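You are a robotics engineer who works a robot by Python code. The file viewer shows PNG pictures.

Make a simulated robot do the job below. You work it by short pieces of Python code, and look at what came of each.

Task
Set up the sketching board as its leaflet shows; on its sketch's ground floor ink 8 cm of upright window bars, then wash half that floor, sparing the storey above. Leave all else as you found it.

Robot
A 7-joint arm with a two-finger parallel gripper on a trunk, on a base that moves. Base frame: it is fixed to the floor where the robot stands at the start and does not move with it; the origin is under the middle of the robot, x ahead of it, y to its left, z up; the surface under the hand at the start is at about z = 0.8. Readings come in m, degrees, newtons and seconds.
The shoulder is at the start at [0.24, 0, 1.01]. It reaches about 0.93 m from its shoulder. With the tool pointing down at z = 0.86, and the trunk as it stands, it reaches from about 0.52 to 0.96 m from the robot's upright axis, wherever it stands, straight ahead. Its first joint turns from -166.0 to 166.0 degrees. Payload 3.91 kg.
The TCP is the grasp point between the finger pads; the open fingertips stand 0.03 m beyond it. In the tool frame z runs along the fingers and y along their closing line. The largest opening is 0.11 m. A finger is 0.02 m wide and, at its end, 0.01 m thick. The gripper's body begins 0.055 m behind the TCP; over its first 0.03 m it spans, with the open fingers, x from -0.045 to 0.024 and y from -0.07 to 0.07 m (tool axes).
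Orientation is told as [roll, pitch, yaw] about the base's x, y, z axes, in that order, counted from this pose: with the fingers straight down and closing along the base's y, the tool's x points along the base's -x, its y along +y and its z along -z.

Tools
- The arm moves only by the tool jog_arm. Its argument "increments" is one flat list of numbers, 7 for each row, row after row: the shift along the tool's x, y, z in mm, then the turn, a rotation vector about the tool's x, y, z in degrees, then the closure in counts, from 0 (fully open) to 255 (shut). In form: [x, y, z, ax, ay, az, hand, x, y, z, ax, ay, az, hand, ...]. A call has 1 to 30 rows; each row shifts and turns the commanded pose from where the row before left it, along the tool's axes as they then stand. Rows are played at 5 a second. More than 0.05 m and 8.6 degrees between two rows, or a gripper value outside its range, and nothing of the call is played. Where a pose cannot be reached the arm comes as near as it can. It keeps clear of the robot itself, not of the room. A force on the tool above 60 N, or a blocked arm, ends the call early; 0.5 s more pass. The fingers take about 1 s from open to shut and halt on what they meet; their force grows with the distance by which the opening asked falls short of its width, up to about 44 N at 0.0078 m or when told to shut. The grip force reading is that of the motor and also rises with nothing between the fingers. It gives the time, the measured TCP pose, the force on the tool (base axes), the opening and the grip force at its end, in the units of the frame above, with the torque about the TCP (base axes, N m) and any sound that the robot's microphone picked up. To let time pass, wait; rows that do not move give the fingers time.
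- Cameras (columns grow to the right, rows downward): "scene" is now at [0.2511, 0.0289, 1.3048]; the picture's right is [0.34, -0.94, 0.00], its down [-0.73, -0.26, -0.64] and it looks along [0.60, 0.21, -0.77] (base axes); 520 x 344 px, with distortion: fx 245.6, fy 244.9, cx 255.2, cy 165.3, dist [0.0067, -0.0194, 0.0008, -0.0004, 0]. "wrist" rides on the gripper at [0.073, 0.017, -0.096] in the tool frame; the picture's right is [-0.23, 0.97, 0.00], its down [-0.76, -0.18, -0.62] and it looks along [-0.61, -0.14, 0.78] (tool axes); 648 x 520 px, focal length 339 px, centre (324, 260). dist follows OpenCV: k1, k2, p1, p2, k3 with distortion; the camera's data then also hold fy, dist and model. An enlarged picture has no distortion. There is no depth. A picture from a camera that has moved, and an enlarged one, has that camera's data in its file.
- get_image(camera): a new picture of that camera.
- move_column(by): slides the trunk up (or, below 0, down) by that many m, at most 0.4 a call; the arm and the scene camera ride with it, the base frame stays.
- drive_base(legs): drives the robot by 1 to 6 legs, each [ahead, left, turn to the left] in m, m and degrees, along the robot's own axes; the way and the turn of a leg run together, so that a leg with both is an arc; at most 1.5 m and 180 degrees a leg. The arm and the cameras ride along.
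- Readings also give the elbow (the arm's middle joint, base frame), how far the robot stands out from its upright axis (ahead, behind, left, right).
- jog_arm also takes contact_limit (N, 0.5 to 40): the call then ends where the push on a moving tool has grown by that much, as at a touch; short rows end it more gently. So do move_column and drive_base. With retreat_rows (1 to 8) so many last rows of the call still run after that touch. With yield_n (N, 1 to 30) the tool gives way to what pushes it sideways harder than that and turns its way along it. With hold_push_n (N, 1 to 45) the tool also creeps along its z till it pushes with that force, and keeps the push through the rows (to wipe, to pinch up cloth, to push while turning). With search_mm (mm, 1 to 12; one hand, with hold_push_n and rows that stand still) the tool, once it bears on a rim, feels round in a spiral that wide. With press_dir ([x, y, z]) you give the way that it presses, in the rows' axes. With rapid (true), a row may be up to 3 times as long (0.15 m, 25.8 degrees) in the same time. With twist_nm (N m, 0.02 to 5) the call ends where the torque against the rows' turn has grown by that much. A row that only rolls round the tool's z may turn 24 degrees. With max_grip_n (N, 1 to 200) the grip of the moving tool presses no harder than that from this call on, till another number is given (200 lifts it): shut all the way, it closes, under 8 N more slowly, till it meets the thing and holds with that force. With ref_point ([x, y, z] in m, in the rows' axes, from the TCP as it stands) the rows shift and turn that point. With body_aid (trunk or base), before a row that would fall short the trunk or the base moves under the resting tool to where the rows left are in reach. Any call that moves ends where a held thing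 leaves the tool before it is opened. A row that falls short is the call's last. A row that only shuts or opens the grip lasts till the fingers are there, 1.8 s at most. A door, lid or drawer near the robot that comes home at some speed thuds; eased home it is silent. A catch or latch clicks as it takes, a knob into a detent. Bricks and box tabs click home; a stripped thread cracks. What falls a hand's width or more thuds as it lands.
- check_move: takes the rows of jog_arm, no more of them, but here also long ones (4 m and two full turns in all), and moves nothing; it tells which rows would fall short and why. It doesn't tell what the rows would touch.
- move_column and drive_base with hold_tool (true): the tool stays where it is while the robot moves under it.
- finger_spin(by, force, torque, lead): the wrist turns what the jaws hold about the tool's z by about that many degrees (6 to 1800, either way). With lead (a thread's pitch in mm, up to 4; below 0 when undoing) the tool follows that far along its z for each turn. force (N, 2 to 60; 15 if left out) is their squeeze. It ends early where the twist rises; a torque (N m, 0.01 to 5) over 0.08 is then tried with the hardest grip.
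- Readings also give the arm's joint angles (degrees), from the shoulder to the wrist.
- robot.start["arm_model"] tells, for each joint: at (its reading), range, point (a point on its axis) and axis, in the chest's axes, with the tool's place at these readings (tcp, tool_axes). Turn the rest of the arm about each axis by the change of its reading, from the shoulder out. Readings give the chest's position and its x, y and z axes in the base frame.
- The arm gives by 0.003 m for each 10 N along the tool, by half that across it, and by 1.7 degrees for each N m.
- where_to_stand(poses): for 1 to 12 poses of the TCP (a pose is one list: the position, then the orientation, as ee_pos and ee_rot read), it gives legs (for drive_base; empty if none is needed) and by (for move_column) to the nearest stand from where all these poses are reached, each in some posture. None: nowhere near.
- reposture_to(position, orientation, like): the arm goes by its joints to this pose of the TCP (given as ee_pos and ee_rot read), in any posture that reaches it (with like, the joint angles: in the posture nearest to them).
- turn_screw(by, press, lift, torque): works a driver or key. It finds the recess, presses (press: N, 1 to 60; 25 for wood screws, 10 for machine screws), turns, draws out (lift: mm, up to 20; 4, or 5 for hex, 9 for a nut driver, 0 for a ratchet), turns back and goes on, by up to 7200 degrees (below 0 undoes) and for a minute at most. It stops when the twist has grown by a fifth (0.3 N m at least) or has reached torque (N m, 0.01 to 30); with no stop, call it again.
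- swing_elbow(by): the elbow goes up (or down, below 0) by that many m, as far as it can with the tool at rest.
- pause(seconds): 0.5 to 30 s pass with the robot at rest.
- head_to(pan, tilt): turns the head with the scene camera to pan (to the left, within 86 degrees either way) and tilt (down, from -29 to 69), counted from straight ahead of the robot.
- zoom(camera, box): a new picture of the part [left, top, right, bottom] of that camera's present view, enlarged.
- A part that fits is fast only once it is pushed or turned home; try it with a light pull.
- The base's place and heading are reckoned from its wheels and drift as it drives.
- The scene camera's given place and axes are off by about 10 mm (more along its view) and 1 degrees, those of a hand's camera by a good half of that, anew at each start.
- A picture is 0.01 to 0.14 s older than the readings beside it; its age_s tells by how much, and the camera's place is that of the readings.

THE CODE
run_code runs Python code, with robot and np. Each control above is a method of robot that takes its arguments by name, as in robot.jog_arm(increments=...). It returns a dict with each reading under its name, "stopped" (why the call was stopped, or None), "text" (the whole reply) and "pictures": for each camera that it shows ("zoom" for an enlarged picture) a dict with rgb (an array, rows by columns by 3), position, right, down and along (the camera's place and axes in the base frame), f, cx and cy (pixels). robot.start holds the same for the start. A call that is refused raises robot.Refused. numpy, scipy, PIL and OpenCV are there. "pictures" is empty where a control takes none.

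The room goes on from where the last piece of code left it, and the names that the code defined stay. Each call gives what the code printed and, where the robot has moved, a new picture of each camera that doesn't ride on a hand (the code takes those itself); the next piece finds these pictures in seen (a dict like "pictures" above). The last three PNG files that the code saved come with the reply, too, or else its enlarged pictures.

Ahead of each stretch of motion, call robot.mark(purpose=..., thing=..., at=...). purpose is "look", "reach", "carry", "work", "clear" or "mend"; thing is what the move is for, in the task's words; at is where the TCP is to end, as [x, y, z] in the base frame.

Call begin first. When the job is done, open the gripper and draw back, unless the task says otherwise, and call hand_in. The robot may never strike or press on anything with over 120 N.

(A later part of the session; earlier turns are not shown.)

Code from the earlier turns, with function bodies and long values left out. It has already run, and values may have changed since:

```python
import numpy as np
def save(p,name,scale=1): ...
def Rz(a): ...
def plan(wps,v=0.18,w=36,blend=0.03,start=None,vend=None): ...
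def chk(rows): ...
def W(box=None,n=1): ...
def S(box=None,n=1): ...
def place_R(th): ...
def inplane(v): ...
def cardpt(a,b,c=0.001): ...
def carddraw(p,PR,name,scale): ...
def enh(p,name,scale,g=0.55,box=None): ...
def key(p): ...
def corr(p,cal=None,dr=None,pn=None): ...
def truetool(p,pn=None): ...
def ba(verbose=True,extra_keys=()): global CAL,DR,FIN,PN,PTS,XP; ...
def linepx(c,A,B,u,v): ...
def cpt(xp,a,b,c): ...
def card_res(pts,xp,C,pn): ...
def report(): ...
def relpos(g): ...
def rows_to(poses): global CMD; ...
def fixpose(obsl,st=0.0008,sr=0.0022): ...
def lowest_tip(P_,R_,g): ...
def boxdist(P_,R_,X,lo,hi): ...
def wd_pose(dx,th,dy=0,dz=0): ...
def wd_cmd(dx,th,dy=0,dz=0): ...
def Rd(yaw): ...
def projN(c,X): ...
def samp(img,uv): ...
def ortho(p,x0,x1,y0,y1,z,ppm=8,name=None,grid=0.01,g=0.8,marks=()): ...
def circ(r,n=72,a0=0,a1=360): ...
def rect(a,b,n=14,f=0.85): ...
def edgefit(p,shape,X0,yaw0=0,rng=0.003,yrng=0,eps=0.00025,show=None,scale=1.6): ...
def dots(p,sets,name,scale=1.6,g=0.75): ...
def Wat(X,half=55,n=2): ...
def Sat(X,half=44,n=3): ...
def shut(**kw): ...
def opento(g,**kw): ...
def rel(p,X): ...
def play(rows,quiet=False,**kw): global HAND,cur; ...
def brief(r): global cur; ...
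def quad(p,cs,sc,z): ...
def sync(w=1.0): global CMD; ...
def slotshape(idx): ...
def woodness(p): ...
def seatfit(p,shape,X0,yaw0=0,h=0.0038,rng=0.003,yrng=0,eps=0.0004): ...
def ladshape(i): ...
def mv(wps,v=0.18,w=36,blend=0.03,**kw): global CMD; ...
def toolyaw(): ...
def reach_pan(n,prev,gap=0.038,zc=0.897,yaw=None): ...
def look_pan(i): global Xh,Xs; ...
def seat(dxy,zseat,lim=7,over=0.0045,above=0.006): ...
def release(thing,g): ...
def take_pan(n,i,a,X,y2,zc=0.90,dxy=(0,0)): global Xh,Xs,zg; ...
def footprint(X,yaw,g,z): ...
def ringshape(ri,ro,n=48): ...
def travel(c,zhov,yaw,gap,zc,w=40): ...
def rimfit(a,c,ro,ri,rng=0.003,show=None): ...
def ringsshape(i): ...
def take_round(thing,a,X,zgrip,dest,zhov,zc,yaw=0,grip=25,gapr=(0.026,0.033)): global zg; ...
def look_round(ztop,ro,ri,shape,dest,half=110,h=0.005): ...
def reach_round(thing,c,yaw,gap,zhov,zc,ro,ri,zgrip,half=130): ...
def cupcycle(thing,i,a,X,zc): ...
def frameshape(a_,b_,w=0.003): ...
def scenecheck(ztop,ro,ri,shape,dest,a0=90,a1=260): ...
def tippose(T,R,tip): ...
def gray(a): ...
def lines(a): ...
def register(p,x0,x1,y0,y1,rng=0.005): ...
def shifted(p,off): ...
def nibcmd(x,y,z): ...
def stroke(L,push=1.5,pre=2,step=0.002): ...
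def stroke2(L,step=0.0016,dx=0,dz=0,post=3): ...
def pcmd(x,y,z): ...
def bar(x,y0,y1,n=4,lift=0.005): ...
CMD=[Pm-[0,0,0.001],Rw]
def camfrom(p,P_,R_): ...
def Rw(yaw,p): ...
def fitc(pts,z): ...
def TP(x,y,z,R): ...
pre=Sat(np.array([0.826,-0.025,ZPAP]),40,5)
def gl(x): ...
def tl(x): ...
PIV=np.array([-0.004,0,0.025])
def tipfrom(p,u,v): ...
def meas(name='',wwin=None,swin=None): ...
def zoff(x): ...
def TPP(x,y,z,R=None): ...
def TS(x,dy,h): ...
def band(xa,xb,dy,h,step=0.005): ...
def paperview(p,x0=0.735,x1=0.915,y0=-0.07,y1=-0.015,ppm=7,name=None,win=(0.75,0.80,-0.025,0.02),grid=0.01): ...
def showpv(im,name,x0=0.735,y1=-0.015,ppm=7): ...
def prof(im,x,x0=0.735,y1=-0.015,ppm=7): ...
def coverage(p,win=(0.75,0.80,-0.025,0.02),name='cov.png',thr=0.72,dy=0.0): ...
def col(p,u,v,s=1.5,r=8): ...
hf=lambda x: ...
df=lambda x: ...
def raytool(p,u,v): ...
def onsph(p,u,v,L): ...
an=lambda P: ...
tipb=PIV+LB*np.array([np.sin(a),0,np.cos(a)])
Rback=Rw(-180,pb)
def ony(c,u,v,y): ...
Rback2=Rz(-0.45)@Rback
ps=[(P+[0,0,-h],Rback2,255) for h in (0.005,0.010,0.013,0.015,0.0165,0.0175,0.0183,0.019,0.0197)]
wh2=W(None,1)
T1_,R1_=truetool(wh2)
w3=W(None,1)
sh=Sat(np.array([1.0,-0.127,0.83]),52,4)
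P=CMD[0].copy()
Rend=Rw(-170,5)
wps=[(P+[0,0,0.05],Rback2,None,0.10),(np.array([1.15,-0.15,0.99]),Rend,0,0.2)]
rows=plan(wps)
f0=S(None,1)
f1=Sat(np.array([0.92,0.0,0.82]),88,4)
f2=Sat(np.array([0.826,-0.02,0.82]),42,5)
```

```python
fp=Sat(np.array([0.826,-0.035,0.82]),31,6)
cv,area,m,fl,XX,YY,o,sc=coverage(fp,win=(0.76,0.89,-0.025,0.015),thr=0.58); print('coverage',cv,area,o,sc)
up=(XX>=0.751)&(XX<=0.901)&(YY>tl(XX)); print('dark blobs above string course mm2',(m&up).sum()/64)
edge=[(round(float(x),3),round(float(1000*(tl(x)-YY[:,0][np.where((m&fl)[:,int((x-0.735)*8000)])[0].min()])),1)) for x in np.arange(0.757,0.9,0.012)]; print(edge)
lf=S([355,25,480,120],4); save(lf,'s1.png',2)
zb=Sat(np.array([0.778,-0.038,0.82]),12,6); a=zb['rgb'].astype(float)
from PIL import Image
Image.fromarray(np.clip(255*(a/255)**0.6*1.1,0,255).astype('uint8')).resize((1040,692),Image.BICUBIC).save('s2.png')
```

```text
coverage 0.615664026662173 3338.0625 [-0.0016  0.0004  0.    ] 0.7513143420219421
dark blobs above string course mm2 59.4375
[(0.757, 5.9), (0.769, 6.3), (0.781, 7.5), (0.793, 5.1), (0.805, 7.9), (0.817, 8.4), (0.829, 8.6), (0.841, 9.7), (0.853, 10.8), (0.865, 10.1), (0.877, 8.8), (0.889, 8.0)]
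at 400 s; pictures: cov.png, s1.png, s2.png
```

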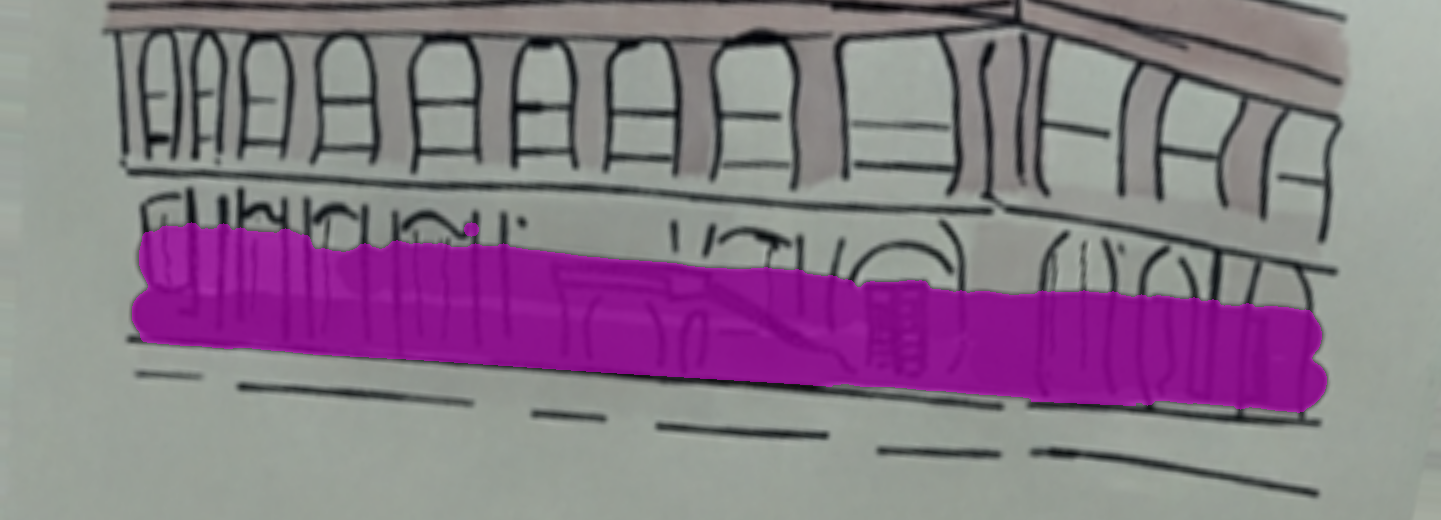

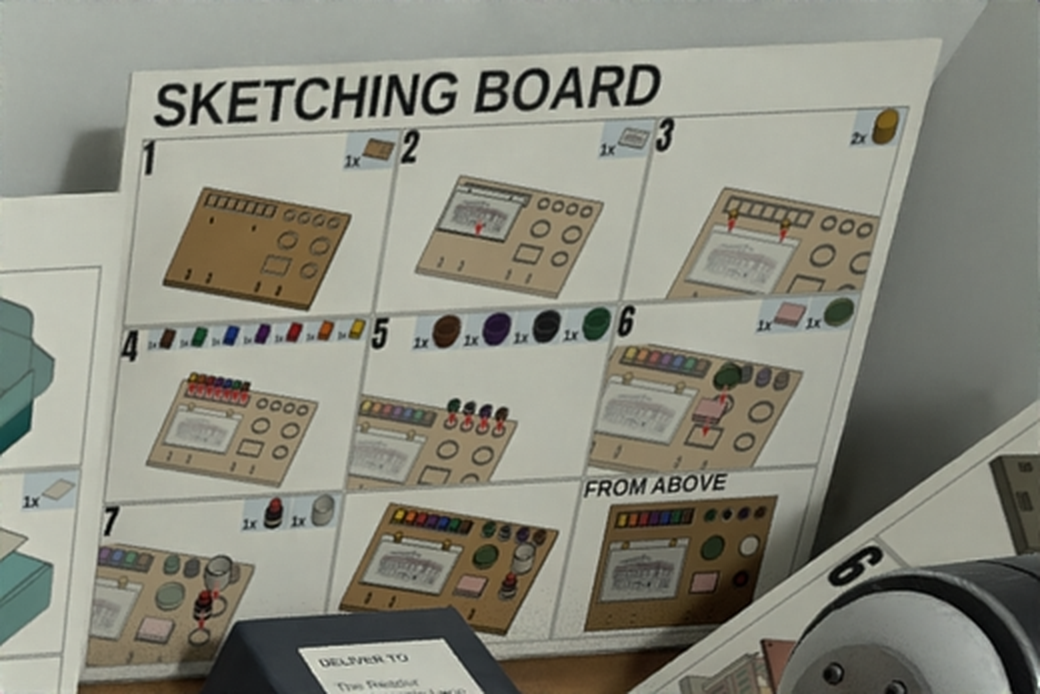

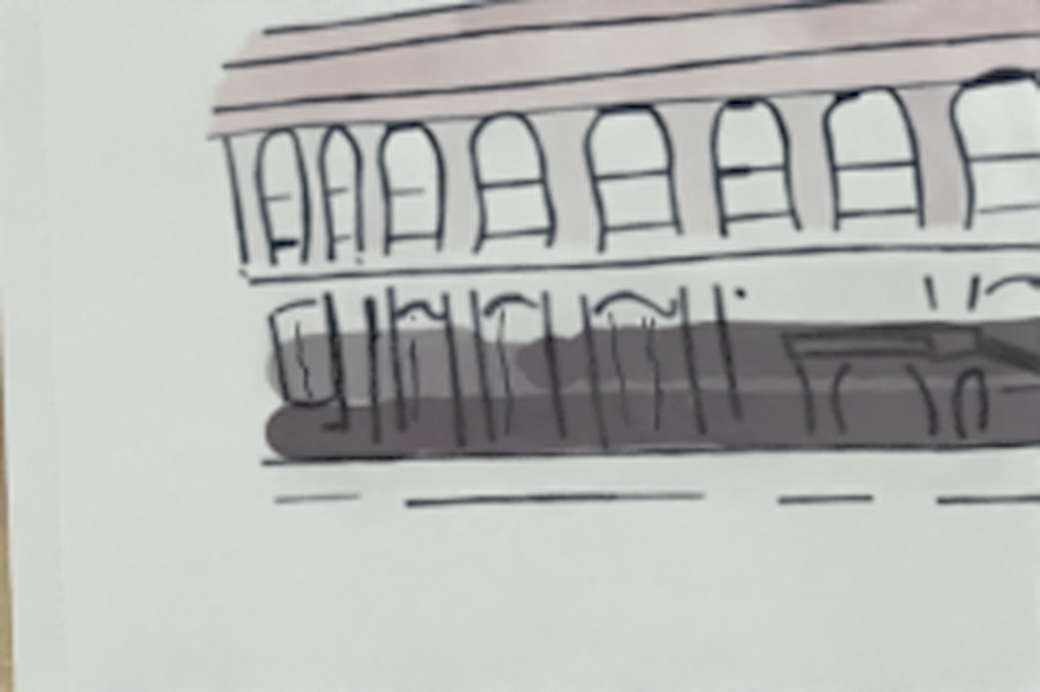

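```python
a,o1,_=paperview(pre,x0=0.735,x1=0.915,y0=-0.04,y1=0.03,ppm=6,win=(0.76,0.89,-0.022,0.02))
b,o2,_=paperview(f2,x0=0.735,x1=0.915,y0=-0.04,y1=0.03,ppm=6,win=(0.76,0.89,-0.022,0.02))
from PIL import Image
Image.fromarray(np.clip(np.vstack([a,b]),0,255).astype('uint8')).save('cmp.png')
cv0,_,m0,_,_,_,_,_=coverage(pre,win=(0.76,0.89,-0.025,0.015),thr=0.58,name='cov0.png'); print('pre-wash blobs above',(m0&up).sum()/64)
```

```text
pre-wash blobs above 56.796875
at 400 s; pictures: cmp.png, cov0.png
```

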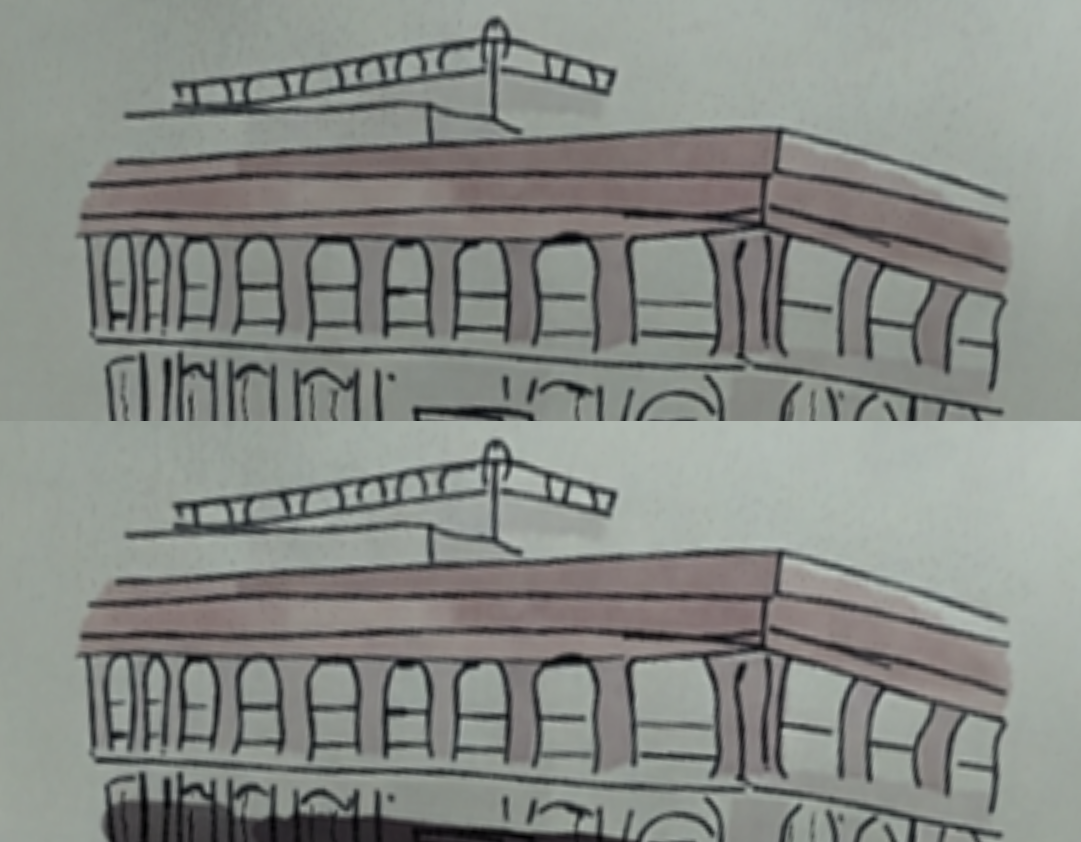

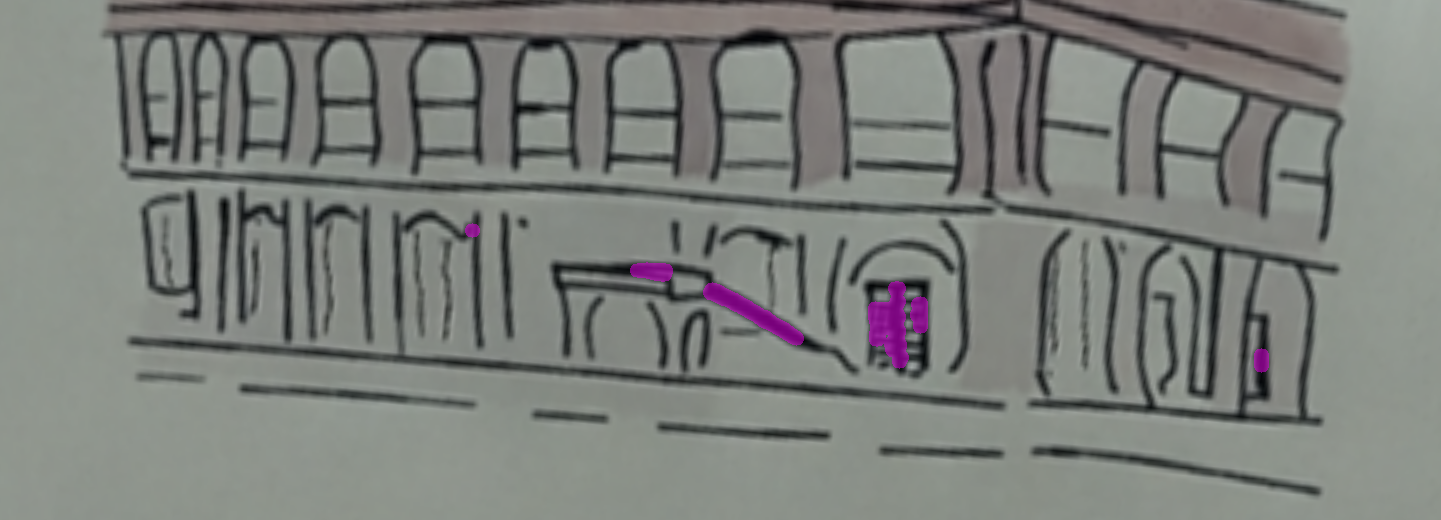

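Request:
hand_in()

```text
Handed in.
```

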